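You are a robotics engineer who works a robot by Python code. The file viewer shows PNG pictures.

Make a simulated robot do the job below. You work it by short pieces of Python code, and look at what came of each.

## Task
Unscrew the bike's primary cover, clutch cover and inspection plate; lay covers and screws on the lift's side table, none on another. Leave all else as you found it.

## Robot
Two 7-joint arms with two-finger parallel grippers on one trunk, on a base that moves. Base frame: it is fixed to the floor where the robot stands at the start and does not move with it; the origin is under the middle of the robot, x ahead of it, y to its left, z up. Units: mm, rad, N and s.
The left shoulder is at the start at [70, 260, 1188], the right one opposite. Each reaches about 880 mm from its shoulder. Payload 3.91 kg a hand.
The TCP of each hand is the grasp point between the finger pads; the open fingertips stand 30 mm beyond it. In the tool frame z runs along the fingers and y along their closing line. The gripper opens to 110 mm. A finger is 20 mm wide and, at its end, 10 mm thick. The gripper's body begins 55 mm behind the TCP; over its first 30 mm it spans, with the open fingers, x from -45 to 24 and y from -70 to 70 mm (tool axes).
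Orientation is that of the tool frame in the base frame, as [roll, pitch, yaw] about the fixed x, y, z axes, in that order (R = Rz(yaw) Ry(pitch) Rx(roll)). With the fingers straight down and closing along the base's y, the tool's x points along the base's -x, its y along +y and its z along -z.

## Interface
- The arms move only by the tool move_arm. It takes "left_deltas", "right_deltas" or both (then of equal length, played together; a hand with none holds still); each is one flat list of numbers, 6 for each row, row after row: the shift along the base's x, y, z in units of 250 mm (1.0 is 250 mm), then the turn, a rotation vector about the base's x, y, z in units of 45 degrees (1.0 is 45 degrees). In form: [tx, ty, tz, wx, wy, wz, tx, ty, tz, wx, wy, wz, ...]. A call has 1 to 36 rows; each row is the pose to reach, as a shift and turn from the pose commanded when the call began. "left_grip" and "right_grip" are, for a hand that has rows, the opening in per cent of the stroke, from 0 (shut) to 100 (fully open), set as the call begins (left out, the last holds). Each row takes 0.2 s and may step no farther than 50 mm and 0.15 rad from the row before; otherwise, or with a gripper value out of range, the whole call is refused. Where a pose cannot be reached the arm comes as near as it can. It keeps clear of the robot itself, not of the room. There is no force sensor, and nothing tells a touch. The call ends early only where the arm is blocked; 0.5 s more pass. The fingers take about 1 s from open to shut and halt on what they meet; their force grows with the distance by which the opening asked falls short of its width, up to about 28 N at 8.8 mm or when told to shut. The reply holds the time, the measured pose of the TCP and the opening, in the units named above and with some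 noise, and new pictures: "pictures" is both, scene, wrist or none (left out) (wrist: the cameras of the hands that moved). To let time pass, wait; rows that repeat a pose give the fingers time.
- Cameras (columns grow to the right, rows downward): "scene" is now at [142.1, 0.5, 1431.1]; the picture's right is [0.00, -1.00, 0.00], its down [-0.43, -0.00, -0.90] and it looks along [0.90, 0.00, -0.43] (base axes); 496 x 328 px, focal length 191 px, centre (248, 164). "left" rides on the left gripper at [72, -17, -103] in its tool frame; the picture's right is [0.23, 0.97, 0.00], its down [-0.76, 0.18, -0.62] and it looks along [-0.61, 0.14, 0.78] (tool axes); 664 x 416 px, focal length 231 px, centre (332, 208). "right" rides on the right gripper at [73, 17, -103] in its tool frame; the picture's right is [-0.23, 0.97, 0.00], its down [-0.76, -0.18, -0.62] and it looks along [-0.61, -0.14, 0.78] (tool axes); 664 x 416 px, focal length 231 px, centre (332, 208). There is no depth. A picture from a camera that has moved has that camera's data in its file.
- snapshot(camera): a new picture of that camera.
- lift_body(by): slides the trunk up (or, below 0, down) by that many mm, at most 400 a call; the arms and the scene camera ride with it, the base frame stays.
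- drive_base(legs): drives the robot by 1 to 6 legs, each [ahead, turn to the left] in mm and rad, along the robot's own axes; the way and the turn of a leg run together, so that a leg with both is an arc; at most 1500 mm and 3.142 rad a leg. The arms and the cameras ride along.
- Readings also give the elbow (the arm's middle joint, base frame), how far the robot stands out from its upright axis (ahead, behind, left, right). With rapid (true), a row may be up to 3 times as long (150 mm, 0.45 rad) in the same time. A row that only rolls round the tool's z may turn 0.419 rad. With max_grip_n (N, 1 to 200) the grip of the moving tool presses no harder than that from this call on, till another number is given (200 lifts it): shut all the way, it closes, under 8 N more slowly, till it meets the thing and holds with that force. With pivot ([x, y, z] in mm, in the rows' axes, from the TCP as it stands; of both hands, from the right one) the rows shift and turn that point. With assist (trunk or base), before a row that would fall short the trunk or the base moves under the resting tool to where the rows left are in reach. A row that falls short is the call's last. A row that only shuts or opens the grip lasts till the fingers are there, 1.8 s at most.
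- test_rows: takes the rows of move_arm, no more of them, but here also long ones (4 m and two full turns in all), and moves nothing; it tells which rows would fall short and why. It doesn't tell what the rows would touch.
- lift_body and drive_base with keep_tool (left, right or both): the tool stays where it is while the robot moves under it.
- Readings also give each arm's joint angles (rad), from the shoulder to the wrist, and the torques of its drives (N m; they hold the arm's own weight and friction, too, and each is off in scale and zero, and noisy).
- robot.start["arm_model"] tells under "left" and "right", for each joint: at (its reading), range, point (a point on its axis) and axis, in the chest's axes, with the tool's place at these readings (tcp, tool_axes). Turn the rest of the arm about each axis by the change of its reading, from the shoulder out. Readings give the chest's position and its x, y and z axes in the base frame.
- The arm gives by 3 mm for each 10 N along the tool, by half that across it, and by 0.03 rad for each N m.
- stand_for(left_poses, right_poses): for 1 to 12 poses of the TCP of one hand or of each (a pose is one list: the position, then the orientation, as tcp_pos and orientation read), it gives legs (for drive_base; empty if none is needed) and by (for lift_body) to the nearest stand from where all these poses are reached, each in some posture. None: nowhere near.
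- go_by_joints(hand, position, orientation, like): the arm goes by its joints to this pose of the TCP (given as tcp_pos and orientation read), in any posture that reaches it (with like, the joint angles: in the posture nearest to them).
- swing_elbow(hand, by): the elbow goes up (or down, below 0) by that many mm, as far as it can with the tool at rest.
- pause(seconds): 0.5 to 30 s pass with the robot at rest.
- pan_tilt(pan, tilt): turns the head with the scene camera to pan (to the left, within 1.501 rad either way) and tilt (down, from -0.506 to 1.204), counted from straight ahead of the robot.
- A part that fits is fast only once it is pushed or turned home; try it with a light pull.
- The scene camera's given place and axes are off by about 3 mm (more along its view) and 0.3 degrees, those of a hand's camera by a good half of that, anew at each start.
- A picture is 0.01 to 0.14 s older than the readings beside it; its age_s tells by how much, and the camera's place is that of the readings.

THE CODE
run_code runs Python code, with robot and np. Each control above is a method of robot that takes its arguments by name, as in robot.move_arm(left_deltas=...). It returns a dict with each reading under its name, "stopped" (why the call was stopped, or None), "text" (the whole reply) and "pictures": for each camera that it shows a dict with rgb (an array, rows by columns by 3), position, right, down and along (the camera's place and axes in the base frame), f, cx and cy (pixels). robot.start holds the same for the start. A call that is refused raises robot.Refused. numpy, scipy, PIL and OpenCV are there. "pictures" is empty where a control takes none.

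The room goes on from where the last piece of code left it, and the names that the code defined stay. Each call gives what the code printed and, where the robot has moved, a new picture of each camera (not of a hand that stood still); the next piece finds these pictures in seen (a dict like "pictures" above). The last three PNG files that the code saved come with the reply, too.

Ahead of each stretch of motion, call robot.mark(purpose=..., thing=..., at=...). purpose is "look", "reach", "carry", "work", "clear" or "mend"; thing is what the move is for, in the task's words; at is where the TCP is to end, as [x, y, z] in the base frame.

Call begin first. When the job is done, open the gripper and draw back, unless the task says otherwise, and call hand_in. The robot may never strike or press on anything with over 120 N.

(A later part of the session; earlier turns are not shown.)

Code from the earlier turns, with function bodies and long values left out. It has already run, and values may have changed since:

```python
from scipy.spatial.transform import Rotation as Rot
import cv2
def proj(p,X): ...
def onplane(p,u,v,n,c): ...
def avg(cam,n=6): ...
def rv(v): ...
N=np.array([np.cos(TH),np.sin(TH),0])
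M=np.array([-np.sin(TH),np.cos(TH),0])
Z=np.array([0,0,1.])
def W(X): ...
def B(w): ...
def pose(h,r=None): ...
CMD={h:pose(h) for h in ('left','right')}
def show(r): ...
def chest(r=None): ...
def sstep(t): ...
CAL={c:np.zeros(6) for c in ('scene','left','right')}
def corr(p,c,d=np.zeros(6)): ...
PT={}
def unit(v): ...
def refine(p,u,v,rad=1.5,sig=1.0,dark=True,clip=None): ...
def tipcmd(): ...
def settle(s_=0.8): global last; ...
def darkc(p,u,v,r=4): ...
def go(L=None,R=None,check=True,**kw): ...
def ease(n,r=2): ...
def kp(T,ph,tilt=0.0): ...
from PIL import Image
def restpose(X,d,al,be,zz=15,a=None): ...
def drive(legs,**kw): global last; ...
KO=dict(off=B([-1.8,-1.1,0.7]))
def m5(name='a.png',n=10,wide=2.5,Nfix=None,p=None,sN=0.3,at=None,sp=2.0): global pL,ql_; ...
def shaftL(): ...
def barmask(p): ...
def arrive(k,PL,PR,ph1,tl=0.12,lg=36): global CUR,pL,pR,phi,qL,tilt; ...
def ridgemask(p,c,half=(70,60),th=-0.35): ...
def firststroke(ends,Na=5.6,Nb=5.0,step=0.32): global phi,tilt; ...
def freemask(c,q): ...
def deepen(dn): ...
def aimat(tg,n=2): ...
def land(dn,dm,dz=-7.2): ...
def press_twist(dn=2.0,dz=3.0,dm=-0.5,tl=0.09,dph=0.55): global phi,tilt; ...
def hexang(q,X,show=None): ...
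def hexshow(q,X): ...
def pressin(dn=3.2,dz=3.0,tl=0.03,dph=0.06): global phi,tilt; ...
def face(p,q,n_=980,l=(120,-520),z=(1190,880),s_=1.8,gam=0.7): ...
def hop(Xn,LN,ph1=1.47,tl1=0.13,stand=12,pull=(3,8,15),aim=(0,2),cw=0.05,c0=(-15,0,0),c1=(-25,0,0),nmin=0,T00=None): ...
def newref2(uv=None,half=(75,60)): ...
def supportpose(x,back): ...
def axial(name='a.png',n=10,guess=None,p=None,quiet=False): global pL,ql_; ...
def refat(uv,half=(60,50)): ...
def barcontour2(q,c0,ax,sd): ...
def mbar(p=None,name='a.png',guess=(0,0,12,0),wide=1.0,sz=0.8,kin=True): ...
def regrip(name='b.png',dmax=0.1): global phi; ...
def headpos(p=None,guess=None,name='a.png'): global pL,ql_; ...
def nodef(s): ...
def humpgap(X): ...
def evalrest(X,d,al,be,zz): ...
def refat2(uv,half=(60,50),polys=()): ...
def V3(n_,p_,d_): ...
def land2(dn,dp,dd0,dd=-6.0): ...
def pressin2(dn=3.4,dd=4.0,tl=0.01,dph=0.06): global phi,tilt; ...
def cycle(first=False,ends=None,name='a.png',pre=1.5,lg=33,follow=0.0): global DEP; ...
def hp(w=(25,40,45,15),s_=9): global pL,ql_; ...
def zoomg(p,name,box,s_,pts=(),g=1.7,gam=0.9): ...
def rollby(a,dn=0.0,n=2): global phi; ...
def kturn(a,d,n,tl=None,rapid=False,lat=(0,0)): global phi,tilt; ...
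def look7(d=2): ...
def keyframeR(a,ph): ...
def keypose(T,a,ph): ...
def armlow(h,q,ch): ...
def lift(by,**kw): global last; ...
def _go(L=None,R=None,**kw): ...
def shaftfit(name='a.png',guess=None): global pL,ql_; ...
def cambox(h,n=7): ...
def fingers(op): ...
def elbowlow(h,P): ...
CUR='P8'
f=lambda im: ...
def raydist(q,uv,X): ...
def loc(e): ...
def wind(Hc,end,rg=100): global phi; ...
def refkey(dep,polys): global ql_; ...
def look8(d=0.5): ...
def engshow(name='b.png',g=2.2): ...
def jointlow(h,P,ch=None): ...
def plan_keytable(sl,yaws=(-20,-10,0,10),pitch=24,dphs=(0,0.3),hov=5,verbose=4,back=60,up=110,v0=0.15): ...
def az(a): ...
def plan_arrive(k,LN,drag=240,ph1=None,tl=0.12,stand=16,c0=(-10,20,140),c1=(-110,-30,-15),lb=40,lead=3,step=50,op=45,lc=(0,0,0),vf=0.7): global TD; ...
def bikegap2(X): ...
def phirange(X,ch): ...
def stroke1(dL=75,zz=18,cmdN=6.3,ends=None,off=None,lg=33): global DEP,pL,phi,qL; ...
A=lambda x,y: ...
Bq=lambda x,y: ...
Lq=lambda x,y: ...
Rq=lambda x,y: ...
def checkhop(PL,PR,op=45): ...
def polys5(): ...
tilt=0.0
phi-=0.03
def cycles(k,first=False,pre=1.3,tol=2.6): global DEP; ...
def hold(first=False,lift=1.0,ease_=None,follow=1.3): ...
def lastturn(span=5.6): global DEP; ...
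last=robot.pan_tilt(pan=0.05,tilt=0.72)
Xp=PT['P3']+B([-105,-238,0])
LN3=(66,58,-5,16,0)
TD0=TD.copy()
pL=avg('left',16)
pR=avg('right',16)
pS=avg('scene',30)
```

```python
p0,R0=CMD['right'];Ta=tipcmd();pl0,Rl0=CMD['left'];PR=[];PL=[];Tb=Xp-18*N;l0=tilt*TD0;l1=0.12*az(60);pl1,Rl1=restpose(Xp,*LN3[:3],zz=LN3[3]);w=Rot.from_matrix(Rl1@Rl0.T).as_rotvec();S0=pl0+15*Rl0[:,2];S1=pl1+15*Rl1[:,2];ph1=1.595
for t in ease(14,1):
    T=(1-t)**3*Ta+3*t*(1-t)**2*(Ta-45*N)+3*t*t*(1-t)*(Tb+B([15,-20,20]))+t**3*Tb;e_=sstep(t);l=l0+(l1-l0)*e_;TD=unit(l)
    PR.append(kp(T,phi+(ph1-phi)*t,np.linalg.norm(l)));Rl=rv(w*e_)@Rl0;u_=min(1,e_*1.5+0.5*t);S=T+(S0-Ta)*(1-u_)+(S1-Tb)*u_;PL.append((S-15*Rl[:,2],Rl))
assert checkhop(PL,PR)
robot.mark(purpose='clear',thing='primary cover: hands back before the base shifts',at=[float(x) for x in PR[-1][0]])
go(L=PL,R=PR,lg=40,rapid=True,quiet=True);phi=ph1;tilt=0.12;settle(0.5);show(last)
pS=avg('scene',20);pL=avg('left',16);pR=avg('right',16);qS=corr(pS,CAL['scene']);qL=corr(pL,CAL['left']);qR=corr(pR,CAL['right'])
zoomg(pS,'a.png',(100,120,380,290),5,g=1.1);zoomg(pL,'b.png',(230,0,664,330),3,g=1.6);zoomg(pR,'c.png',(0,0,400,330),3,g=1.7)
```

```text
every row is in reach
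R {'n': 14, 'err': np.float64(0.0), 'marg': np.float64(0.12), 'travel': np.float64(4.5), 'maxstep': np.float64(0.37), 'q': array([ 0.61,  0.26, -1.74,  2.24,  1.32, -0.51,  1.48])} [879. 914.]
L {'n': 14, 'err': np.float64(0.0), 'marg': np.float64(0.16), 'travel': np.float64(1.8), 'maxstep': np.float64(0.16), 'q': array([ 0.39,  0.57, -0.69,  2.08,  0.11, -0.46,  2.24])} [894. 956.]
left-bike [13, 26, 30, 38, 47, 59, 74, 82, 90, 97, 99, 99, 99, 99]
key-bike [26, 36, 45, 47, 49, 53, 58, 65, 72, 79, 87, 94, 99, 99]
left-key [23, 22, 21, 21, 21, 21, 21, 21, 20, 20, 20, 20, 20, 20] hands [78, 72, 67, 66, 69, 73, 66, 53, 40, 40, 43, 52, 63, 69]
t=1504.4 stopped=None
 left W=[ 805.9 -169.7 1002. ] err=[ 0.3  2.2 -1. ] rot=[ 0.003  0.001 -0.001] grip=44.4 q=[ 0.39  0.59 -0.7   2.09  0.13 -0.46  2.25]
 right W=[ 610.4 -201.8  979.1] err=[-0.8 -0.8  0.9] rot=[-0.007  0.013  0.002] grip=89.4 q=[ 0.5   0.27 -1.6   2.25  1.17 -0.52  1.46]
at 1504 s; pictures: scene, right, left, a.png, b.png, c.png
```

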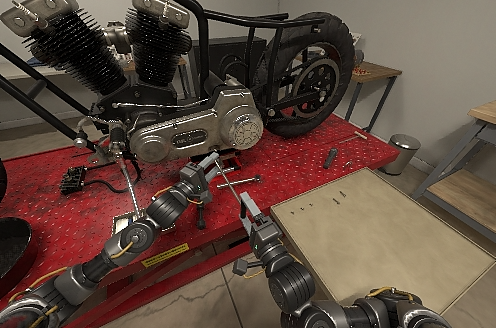

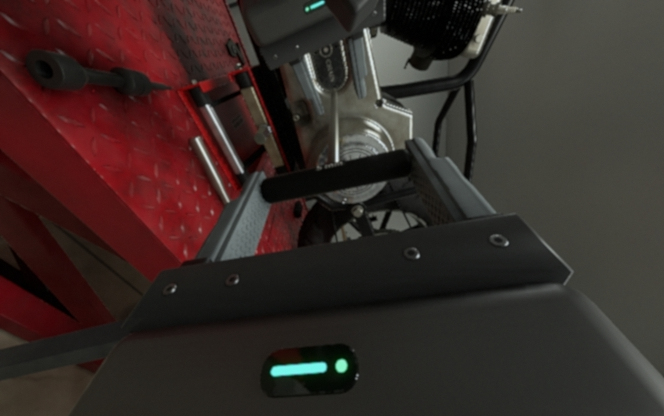

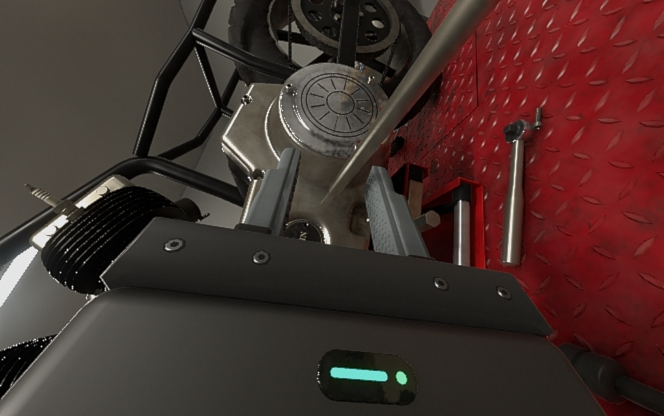

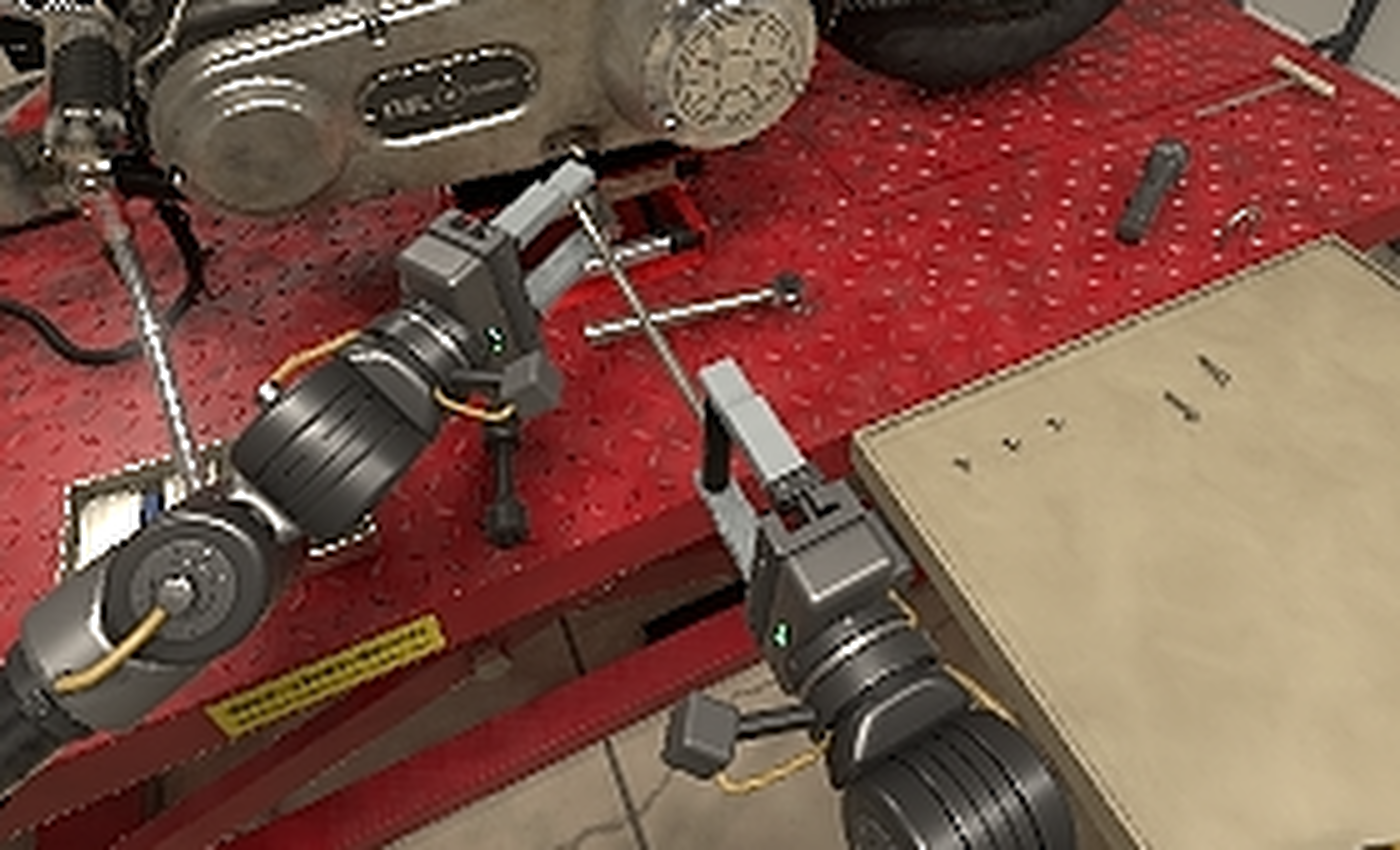

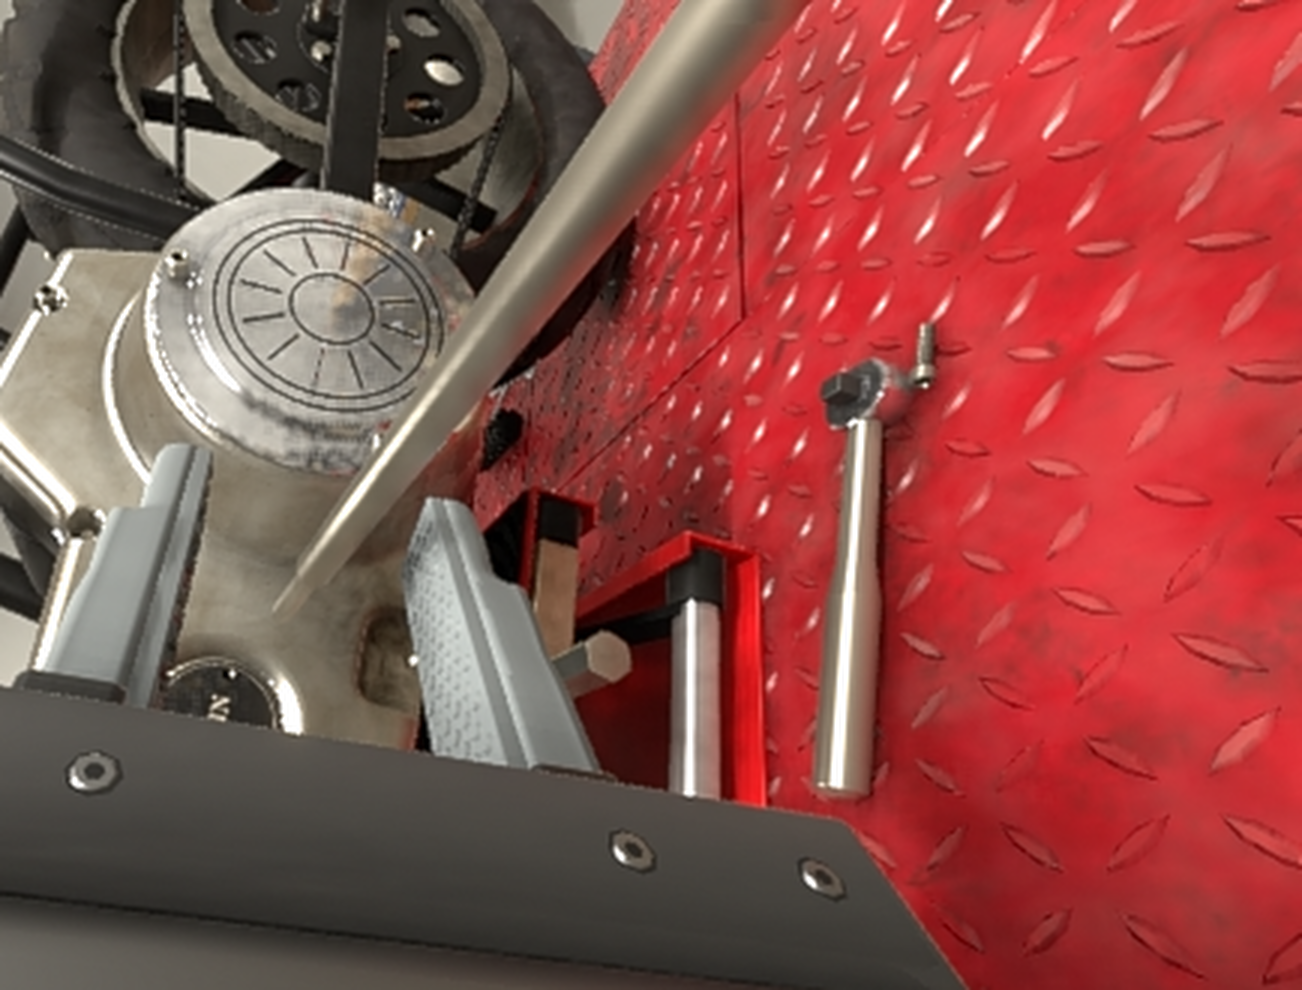

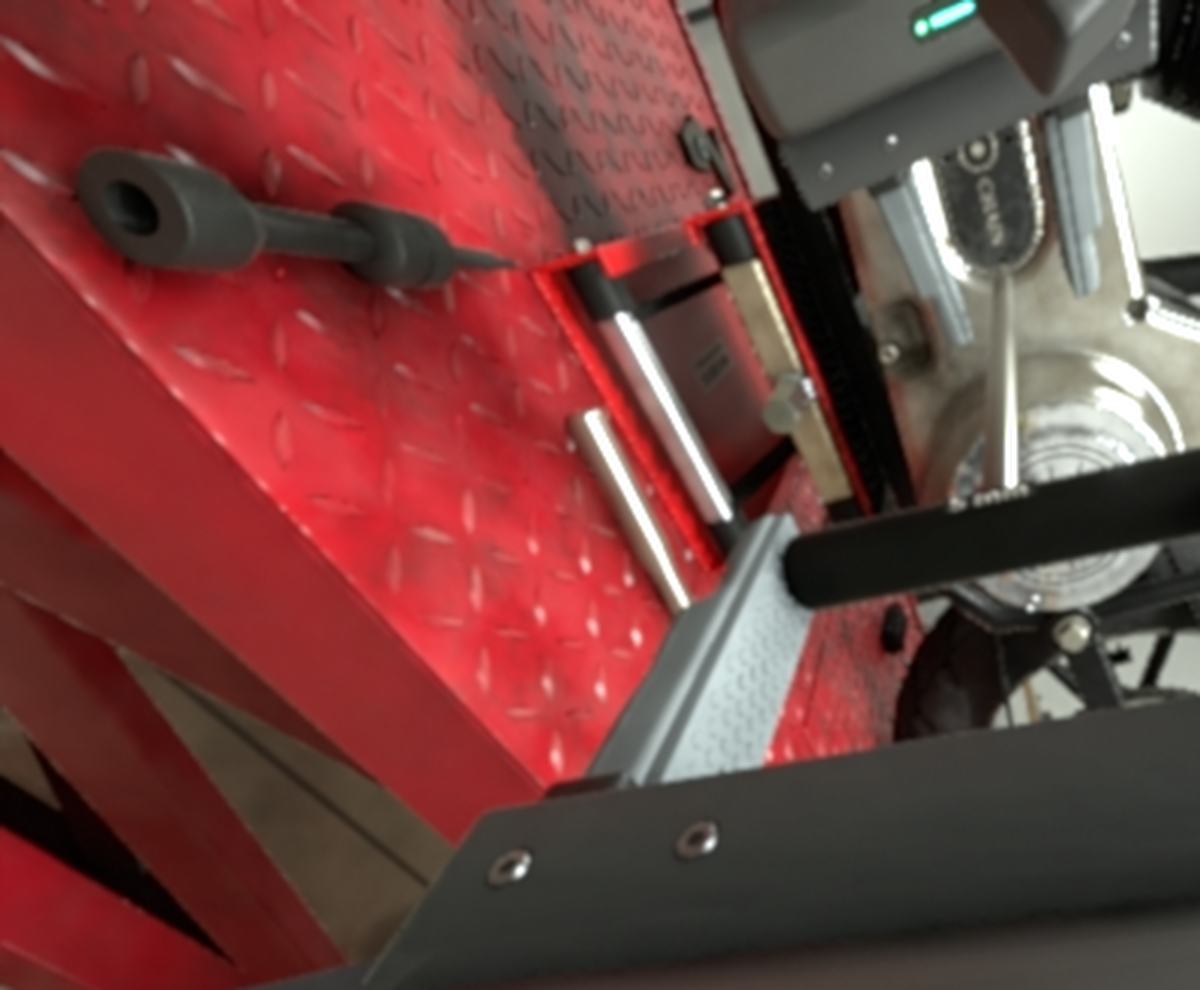

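```python
f=lambda x,y,z:W(onplane(qL,230+x/3,y/3,Z,z)).round(1)
LIE={'P5':(f(925,384,725),f(925,324,723))};print(LIE,'ratchet end',f(842,790,731),'head',f(862,392,732),'neck',f(864,425,730))
g=lambda x,y,z:W(onplane(qR,x/3,y/3,Z,z)).round(1);print('ratchet end (right cam)',g(588,415,731),'driver tip',g(515,264,735),'driver back',g(120,205,738))
h=lambda x,y,z:W(onplane(qS,100+x/5,120+y/5,Z,z)).round(1);print('scene: ratchet',h(587,333,731),h(788,290,735),'P5',h(802,305,724))
PIC={'L1':qL,'R1':qR,'S1':qS}
zoomg(pL,'a.png',(495,95,565,155),14,g=1.6)
robot.mark(purpose='reach',thing='front screws of the primary cover: shift the base to the left',at=[float(x) for x in CMD['right'][0]+238*M])
drive([[-300,0],[0,0.845],[280,0],[0,-0.845]]);ch=chest();print(W(ch[0]).round(),np.arctan2(*W(ch[1][:,0])[1::-1]))
```

```text
{'P5': (array([ 909.6, -405.1,  725. ]), array([ 907.4, -441.7,  723. ]))} ratchet end [ 962.5 -212.9  731. ] head [ 934.5 -417.3  732. ] neck [ 936.9 -398.6  730. ]
ratchet end (right cam) [ 967.9 -212.2  731. ] driver tip [ 978.7 -124.6  735. ] driver back [776.8 -84.  738. ]
scene: ratchet [ 962.5 -212.9  731. ] [ 926.3 -411.   735. ] P5 [ 911.2 -419.1  724. ]
None ['robot x, y, heading: [171.3, 255.0, -0.331]', 'chest position: [173.4, 255.1, 1191.5]']
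t=1512.8 stopped=None
 left W=[ 798.    56.2 1002.6] err=[ 0.1  0.4 -2.4] rot=[0.001 0.002 0.001] grip=44.4 q=[ 0.39  0.59 -0.7   2.09  0.13 -0.46  2.25]
 right W=[602.7  27.6 977.8] err=[-0.4 -2.3 -2.4] rot=[-0.001  0.008  0.004] grip=89.4 q=[ 0.5   0.27 -1.6   2.25  1.17 -0.51  1.47]
[ 217.  219. 1192.] -0.5165838295395203
at 1513 s; pictures: scene, right, left, a.png
```

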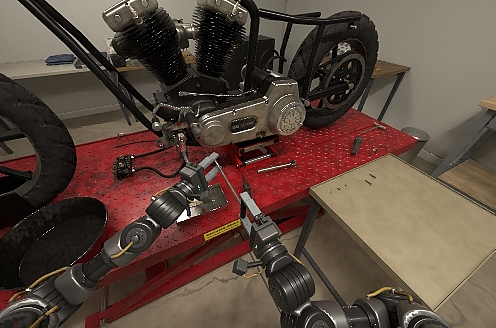

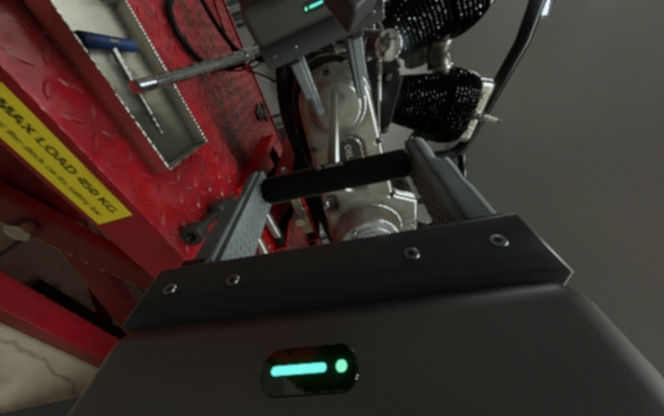

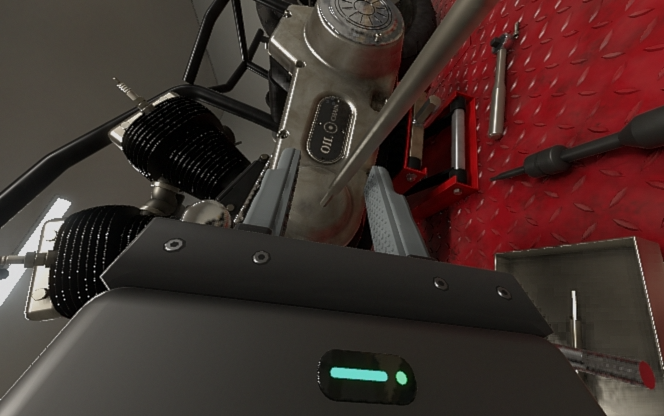

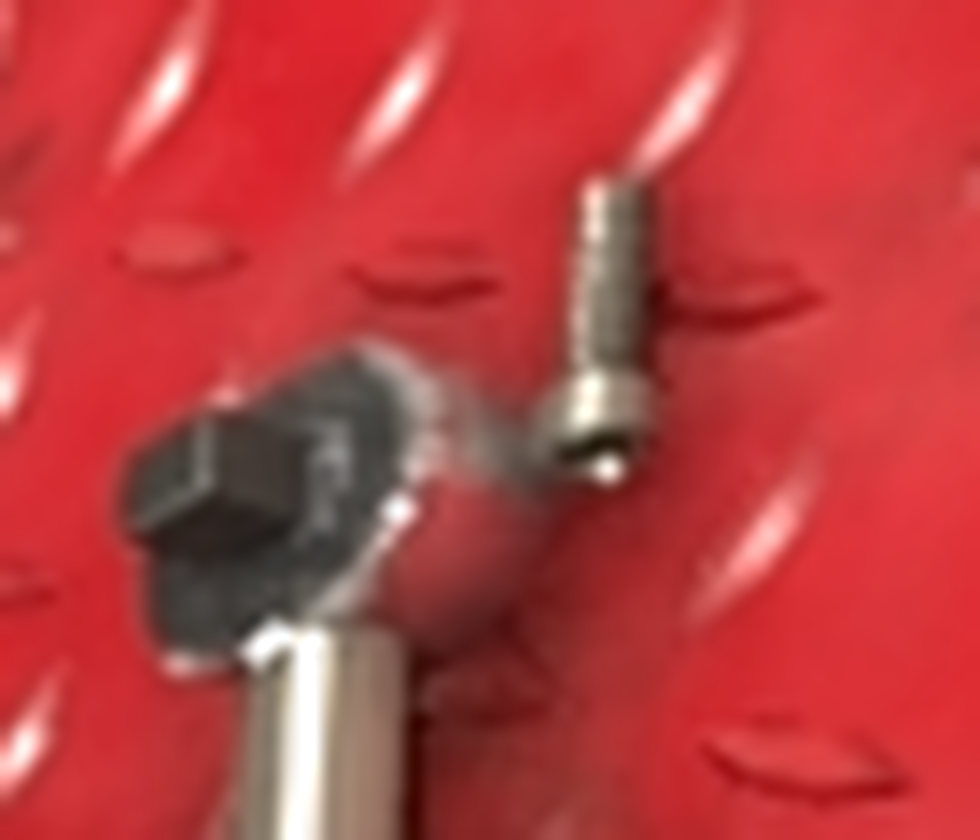

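```python
pL=avg('left',14);qL=corr(pL,CAL['left']);pR=avg('right',14);qR=corr(pR,CAL['right'])
zoomg(pL,'a.png',(250,0,420,260),5,pts=[proj(qL,PT[k]) for k in ('P1','P2','P3','P4','P5','P6','dot','C1','C3')],g=1.5)
zoomg(pR,'b.png',(280,0,440,170),7,pts=[proj(qR,PT[k]) for k in ('P1','P2','P3','P4','P5','P6','dot')]+[proj(qR,tipcmd())],g=1.7)
TD=az(60);PL,PR=hop(PT['P3'],LN3,ph1=1.595,tl1=0.12,stand=20,pull=(),aim=W(1.5*TD)[1:],c0=(30,0,0),c1=(-40,0,0),nmin=6);checkhop(PL,PR)
```

```text
every row is in reach
R {'n': 6, 'err': np.float64(0.0), 'marg': np.float64(0.3), 'travel': np.float64(0.6), 'maxstep': np.float64(0.08), 'q': array([ 0.7 ,  0.16, -1.53,  1.89,  0.95, -0.58,  1.86])} [871. 912.]
L {'n': 6, 'err': np.float64(0.0), 'marg': np.float64(0.45), 'travel': np.float64(0.5), 'maxstep': np.float64(0.07), 'q': array([ 0.55,  0.63, -0.66,  1.76, -0.01, -0.23,  2.43])} [903. 959.]
left-bike [73, 58, 45, 35, 31, 22]
key-bike [78, 71, 51, 28, 9, 8]
left-key [19, 20, 20, 21, 21, 21] hands [71, 71, 70, 70, 70, 69]
at 1513 s; pictures: scene, a.png, b.png
```

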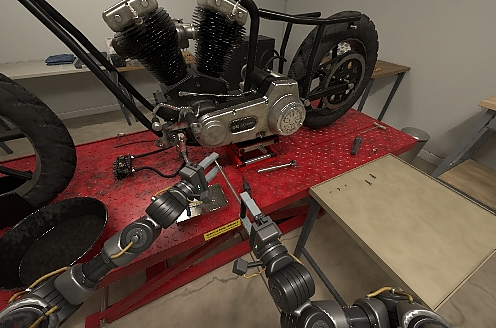

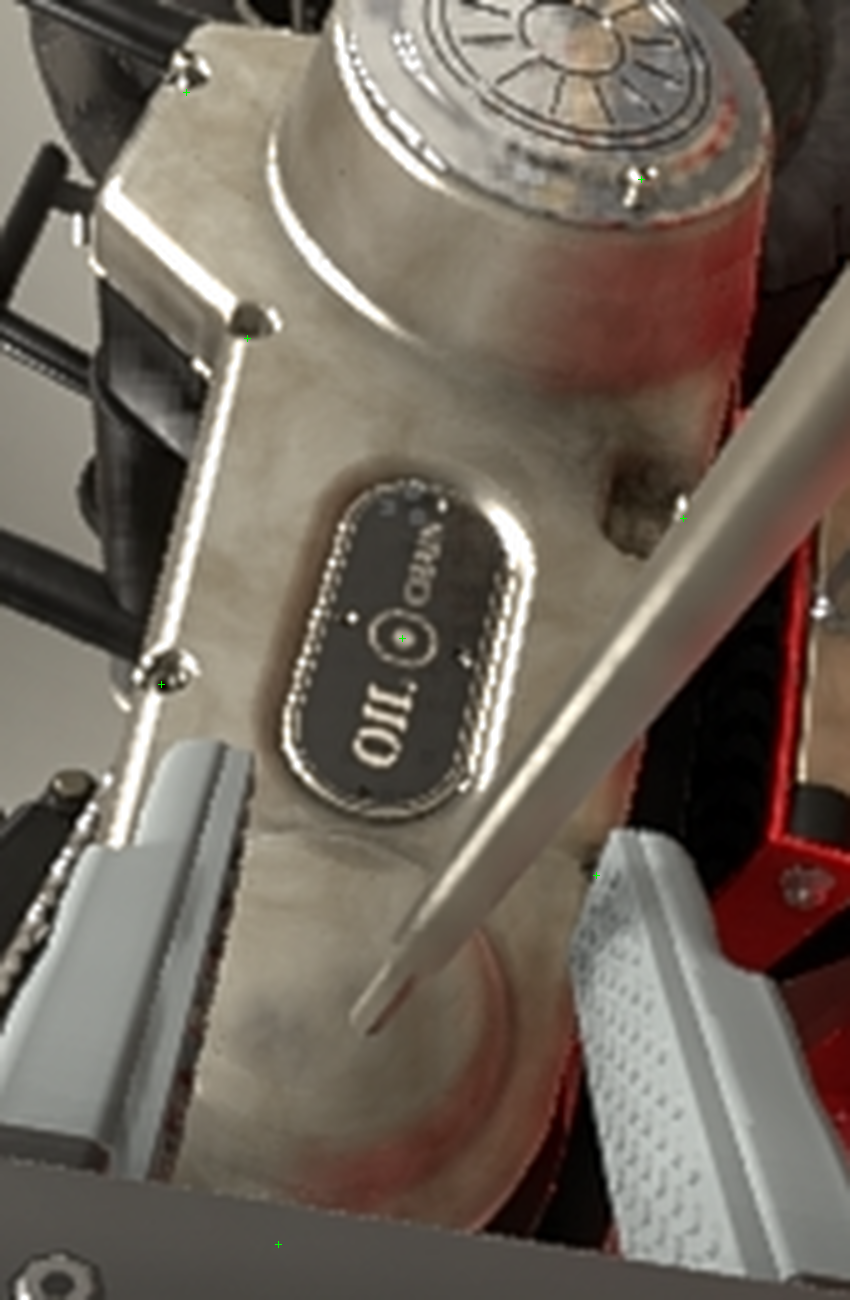

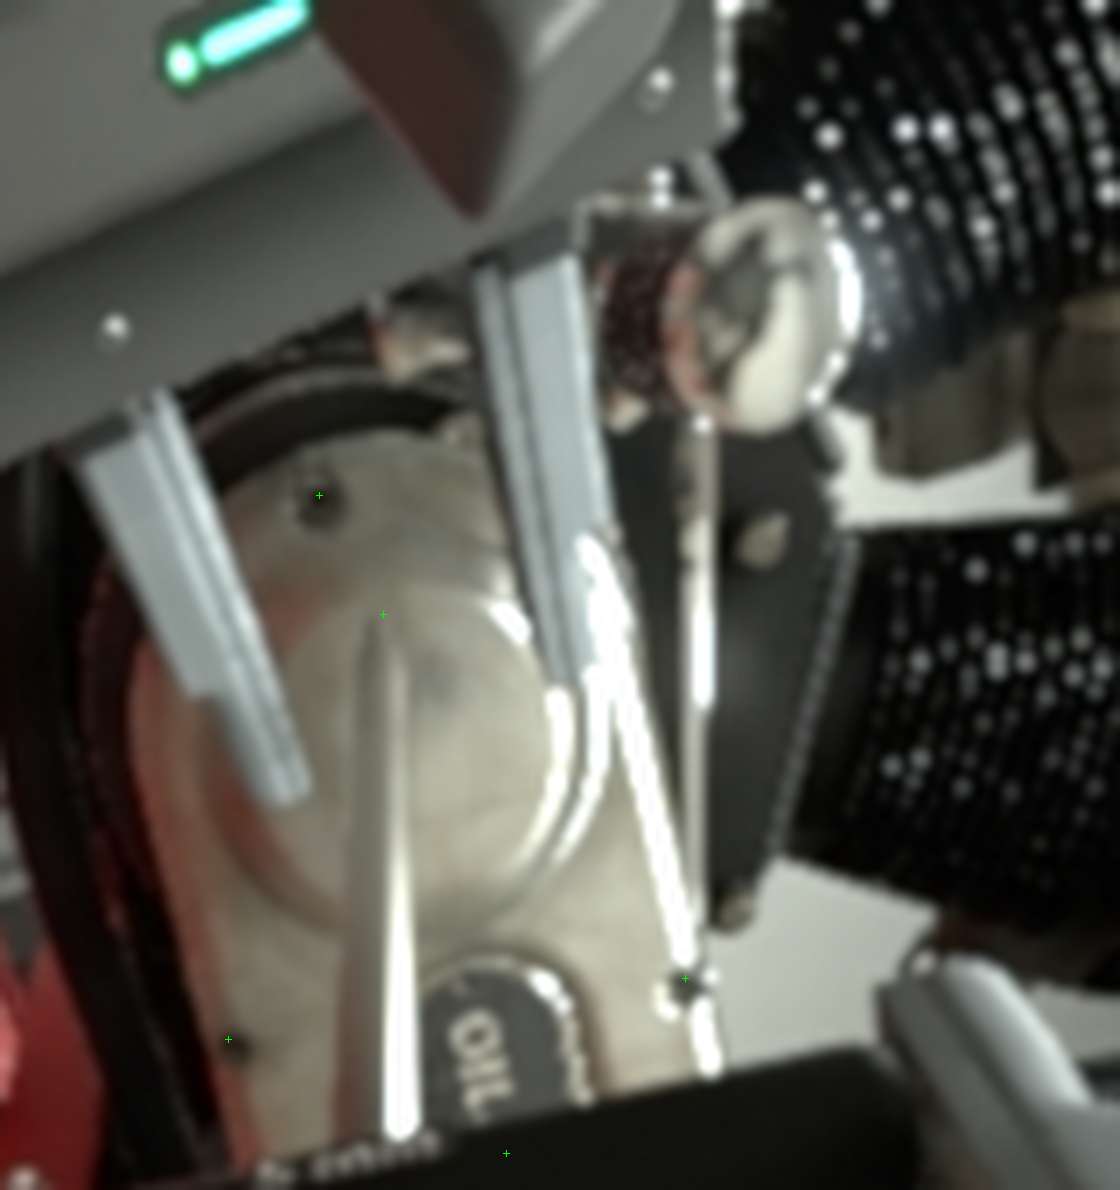

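```python
arrive('P3',PL,PR,1.595,tl=0.12,lg=40)
Image.fromarray(cv2.resize(np.asarray(pL['rgb']).astype(np.uint8),None,fx=2,fy=2)).save('c.png')
pR=avg('right',20);qR=corr(pR,CAL['right']);u=proj(qR,PT[CUR]);zoomg(pR,'b.png',(int(u[0])-20,int(u[1])-18,int(u[0])+20,int(u[1])+26),16,pts=[u,proj(qR,tipcmd())],g=1.8)
```

```text
t=1515.0 stopped=None
 left W=[ 910.6   69.1 1000.4] err=[ 0.1  3.  -2.6] rot=[ 0.    -0.001  0.002] grip=44.4 q=[ 0.54  0.63 -0.64  1.77 -0.02 -0.23  2.42]
 right W=[717.   36.1 977.2] err=[ 2.7 -1.6 -2.3] rot=[-0.004  0.013  0.003] grip=89.4 q=[ 0.71  0.17 -1.53  1.89  0.94 -0.59  1.87]
predicted [317.8 211.5]
at 1515 s; pictures: scene, right, left, a.png, c.png, b.png
```

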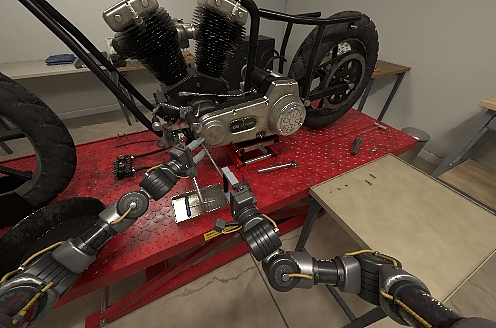

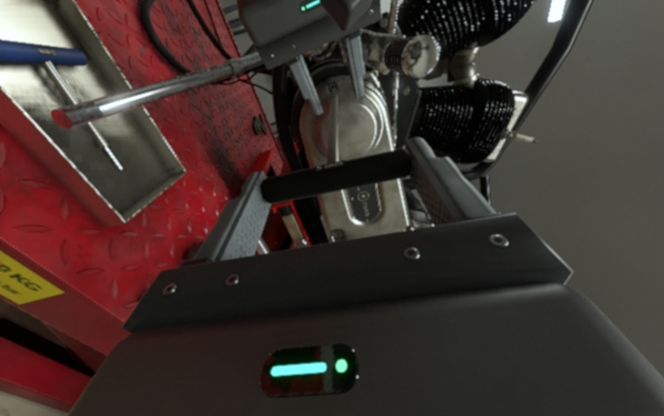

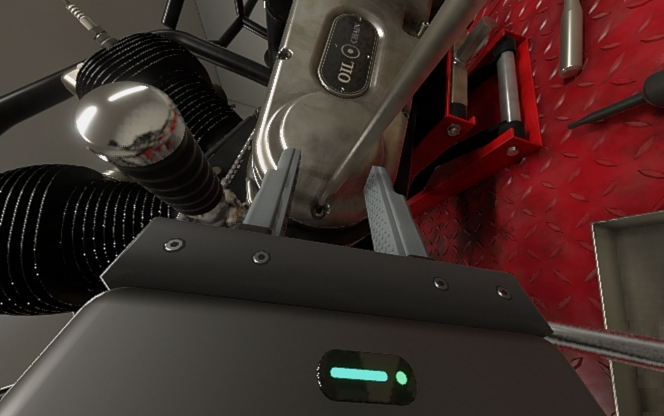

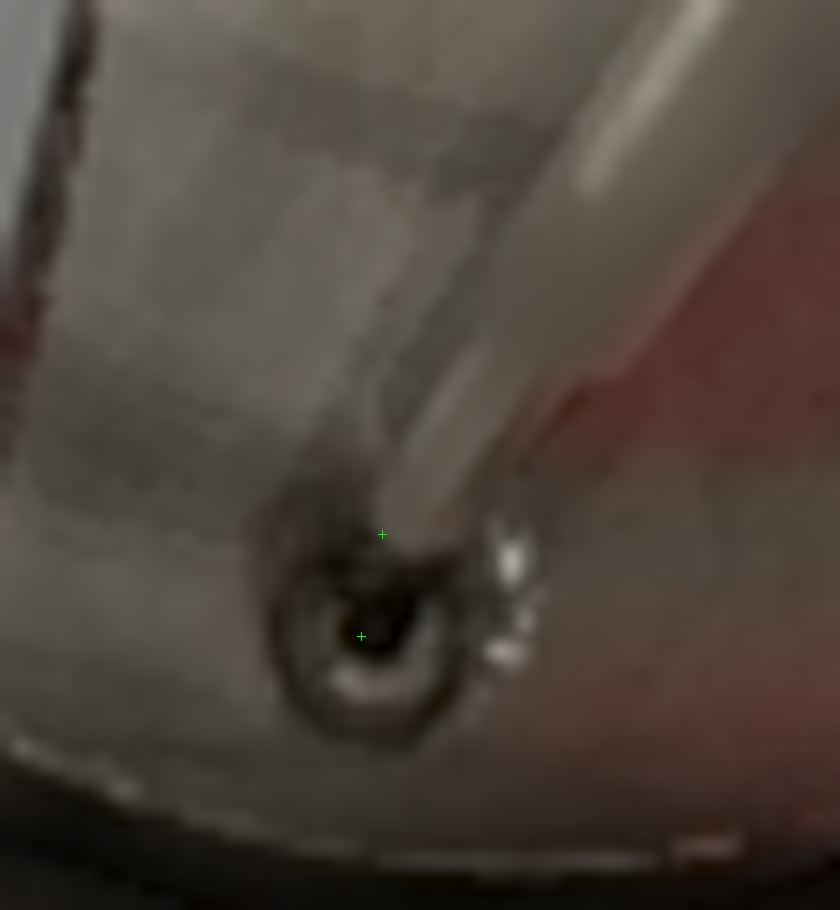

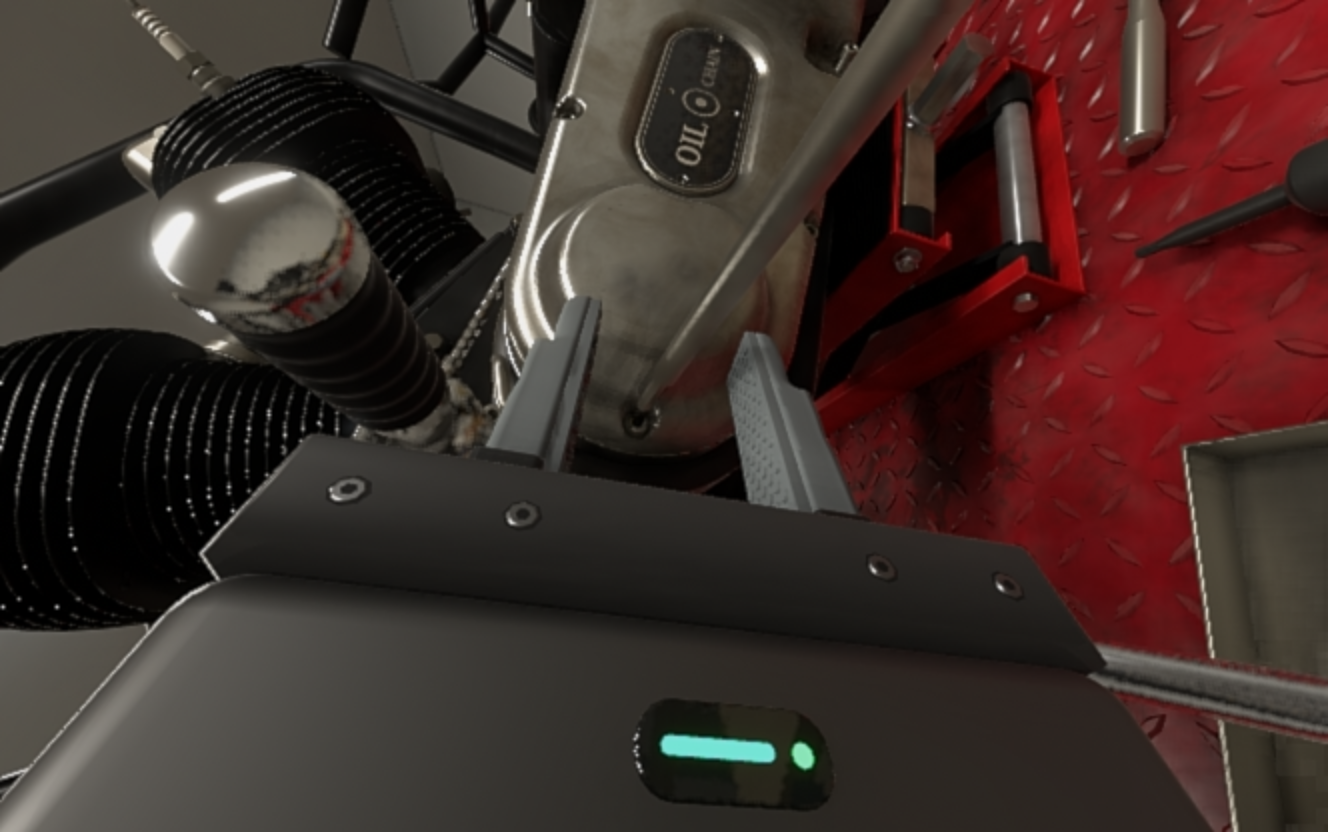

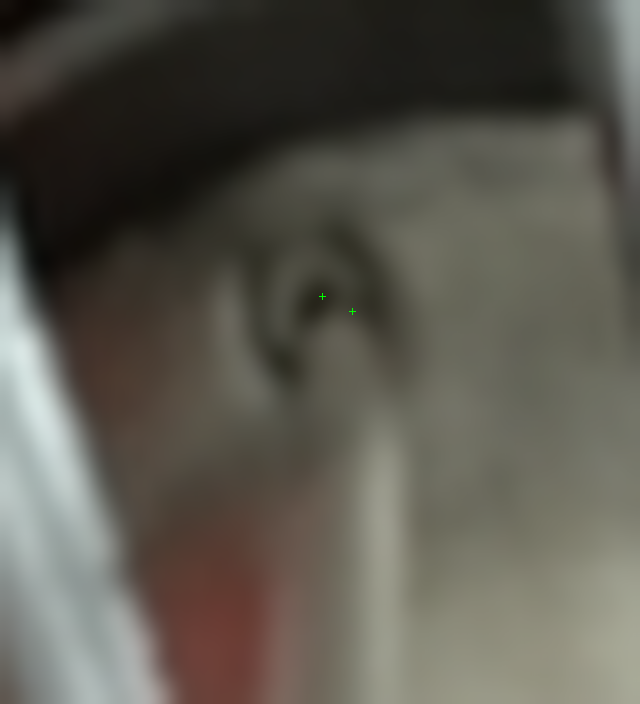

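```python
c=darkc(pL,*refine(pL,318.7,210.7,rad=1.0,sig=2.0),r=5);print(c);c=0.5*(c+[318.7,211.0])
refat2(tuple(c),polys=[[(250,120),(275,40),(300,30),(380,10),(385,95),(345,98),(300,110),(285,145),(262,165)],[(298,216),(310,219),(340,219),(358,216),(360,236),(298,234)]])
KO['off']=np.zeros(3);e=m5(p=pL,wide=6,sp=6,at=[-17,*W(tipcmd()-PT[CUR])[1:]],name='c.png');print(loc(e))
assert np.abs(e[1:]).max()<5
aimat(W(-5.0*N+1.5*TD),4);e=m5(at=W(-5.0*N+1.5*TD),wide=3,sp=3);print(loc(e))
```

```text
[319.137 209.533]
ref shift [ 1.2 -1.2]
mask 8132
t 1515.0 phi 1.59 tip [-17.01  -0.72   0.22] cmd [-20.    0.7   1.3] axis [0.053 0.099] score 31 err [ 2.7 -1.6 -2.3] scale 0.00 tq [12.19, -5.37, 4.03, 5.53, 1.08, 1.01, 0.27]
[-17.01   0.74  -0.16]
tip in tool [  0.2  -1.6 252.4]
t 1516.7 phi 1.59 tip [-5.    1.68  1.93] cmd [-8.   0.7  1.3] axis [0.063 0.108] score 44 err [ 0.8 -0.9 -0.7] scale -0.01 tq [12.71, -5.27, 4.3, 5.23, 1.24, 1.01, 0.27]
[-5.   -0.49  2.51]
at 1517 s; pictures: scene, right, b.png, c.png, a.png
```

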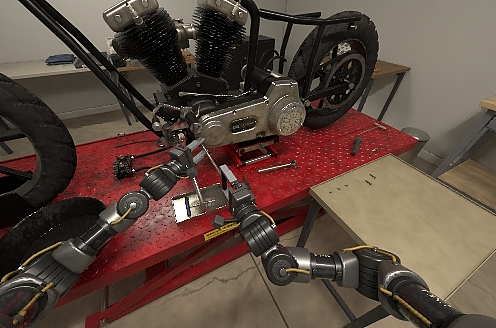

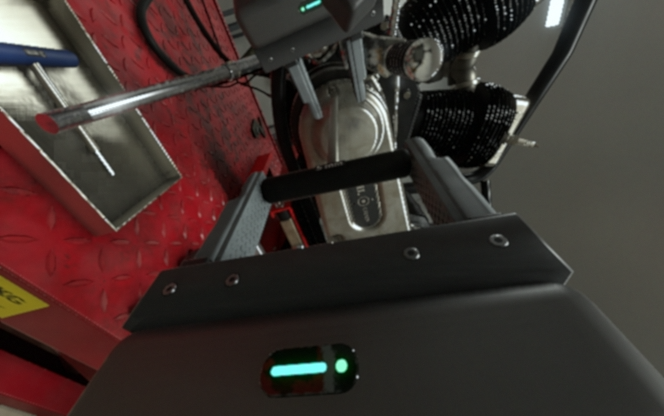

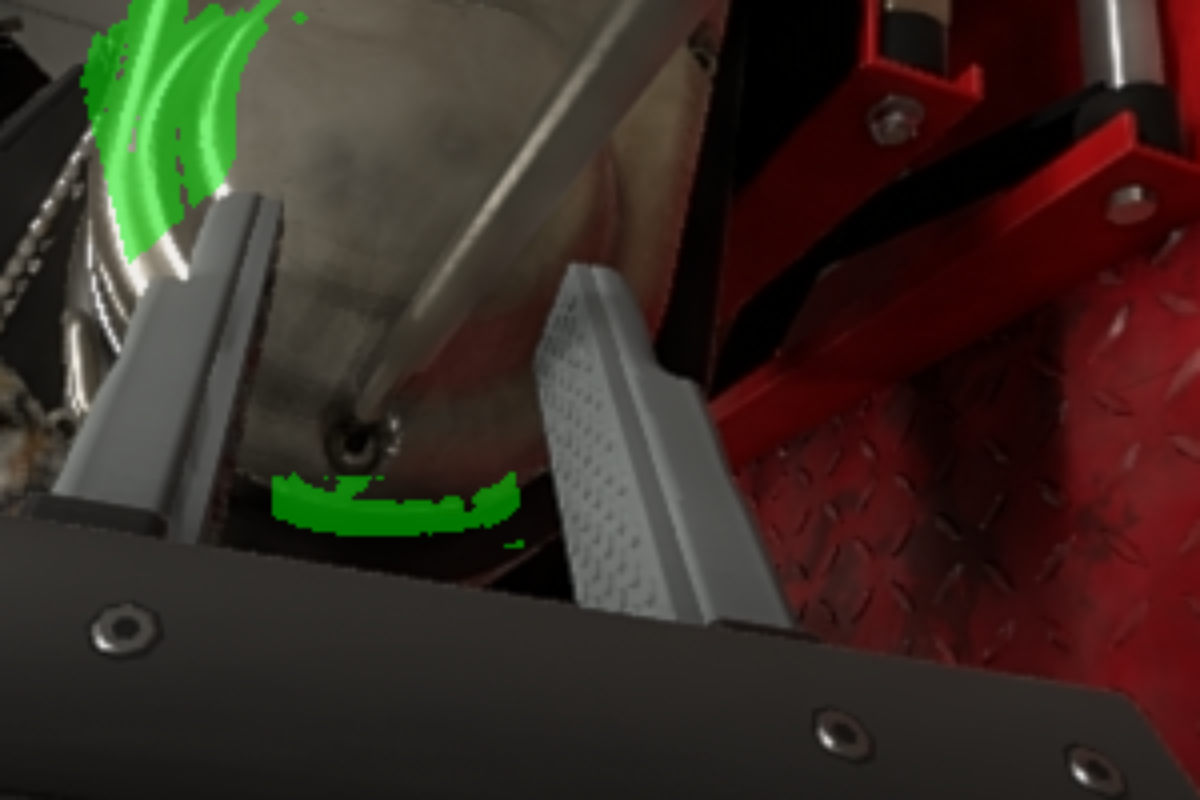

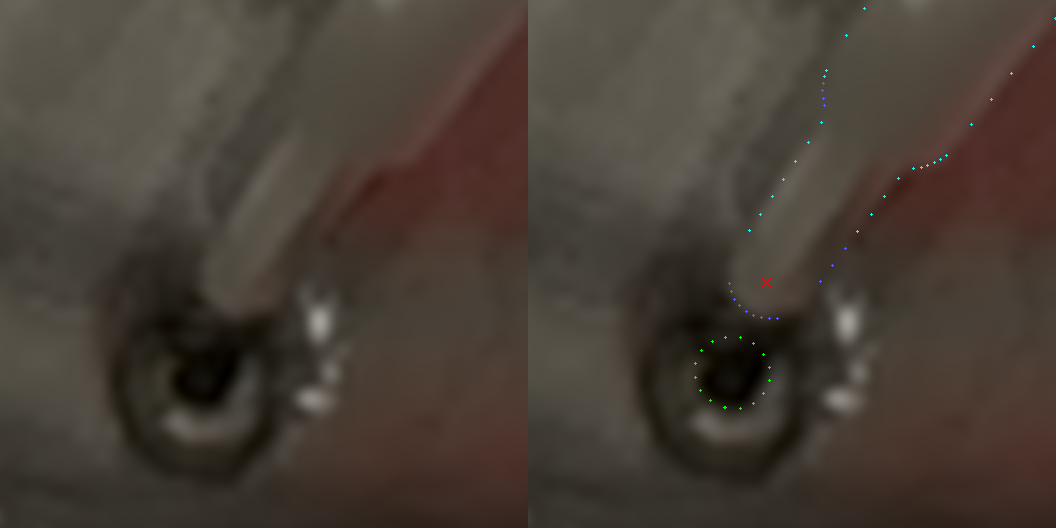

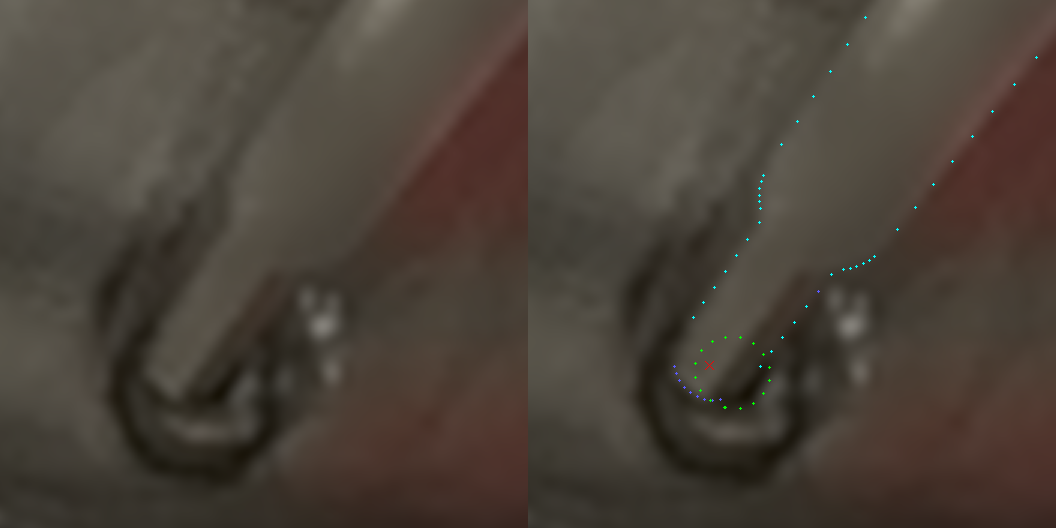

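```python
robot.mark(purpose='work',thing='primary cover screw',at=[float(x) for x in kp(PT[CUR],0.0)[0]])
KO['off']=np.zeros(3);errN=lambda:W(pose('right')[0]-CMD['right'][0])[0]
T0=tipcmd();go(R=[kp(T0+V3(*d),phi,tilt) for d in ([1.4,0.1,-0.4],[4.0,0.1,-0.7],[5.8,0.1,-0.7])],quiet=True);settle(0.5);e=m5(at=W(1.5*TD),wide=3,sp=3);print(loc(e))
```

```text
t 1518.0 phi 1.59 tip [-0.01  0.52  1.09] cmd [-2.2  0.3  0.7] axis [0.06  0.105] score 41 err [ 1.  -1.7 -0.9] scale -0.13 tq [13.13, -5.9, 4.57, 4.85, 1.06, 0.97, 0.28]
[-0.01  0.1   1.21]
at 1518 s; pictures: scene, right, a.png
```

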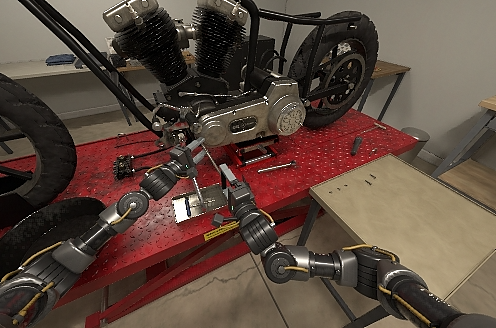

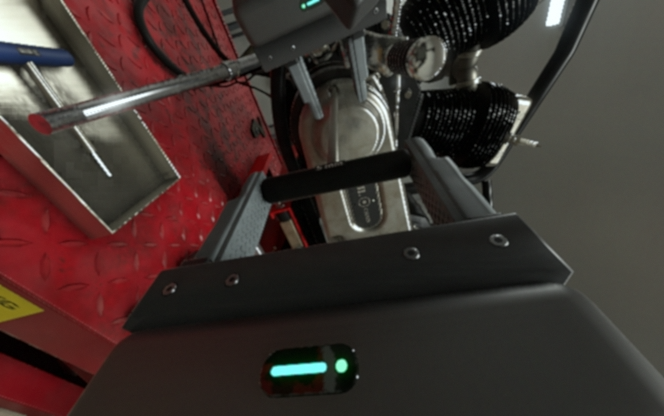

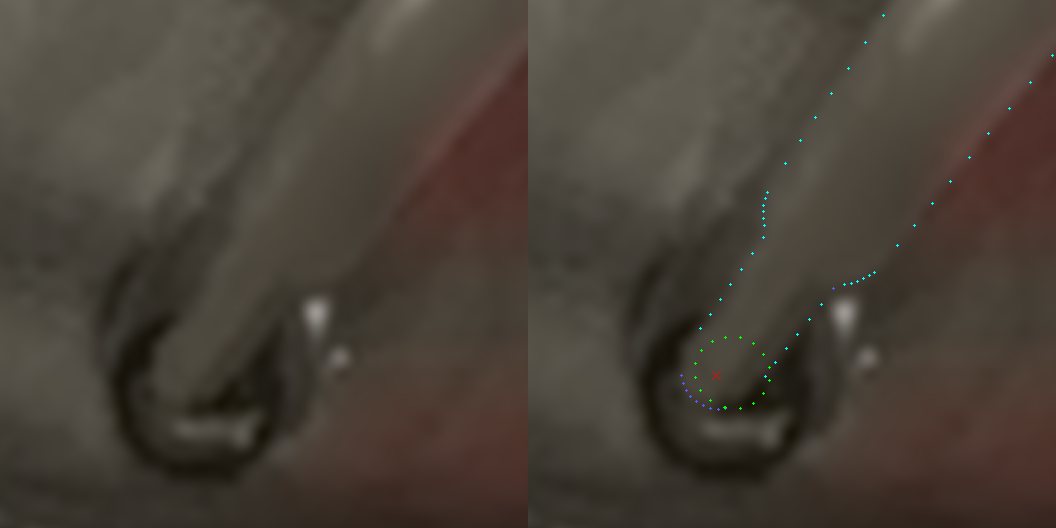

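```python
def landon(e0,first=2.4,nmax=3):
    for i in range(nmax):
        go(R=[kp(tipcmd()+(first if i==0 else 1.3)*N,phi,tilt)],quiet=True);settle(0.5);en=errN();print('err',en.round(1),end=' ')
        if en<e0-0.9: return True
    return False
def dragin(dp=0.0):
    T0=tipcmd();go(R=[kp(T0+V3(*d),phi,tilt) for d in ([0,dp*0.7,-0.8],[0.2,dp,-3],[0.3,dp,-5],[0.3,dp,-6.6])],quiet=True);settle(0.5);e=m5(at=[0.8,0,0],wide=4,sp=4);print(loc(e));return e
def seat(push=4.4,dd0=4.8):
    global tilt,phi
    T0=tipcmd();P=[kp(T0+V3(dn*push/4.4,0,dd*dd0/4.8),phi-0.03*dd/4.8,t) for dn,dd,t in ((0.7,0.3,0.105),(1.4,0.9,0.08),(2.2,2.1,0.05),(3.3,3.6,0.02),(4.4,4.8,0.0))]
    go(R=P,quiet=True);tilt=0.0;phi-=0.03;settle(0.5);e=m5(at=[4.5,0,0],wide=3,sp=3,sN=0.5);print(loc(e));shaftL();return e
if landon(0.9):
    e=m5(at=W(1.5*TD+0.3*N),wide=2,sp=3,name='b.png');print(loc(e));e=dragin(-0.5*loc(e)[1])
```

```text
err -1.9 t 1519.0 phi 1.59 tip [0.3  1.44 1.22] cmd [0.2 0.3 0.7] axis [0.064 0.109] score 46 err [-1.9 -0.7 -2. ] scale -0.31 tq [13.99, -6.16, 5.26, 4.54, 1.25, 1.08, 0.29]
[ 0.3  -0.64  1.78]
t 1520.8 phi 1.59 tip [ 0.8   0.51 -0.24] cmd [ 0.5 -3.3 -4.8] axis [0.076 0.121] score 46 err [ 0.1 -1.6 -0.8] scale -0.11 tq [11.47, -4.14, 3.78, 4.16, 1.28, 0.3, 0.28]
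[ 0.8  -0.57  0.04]
at 1521 s; pictures: scene, right, b.png, a.png
```

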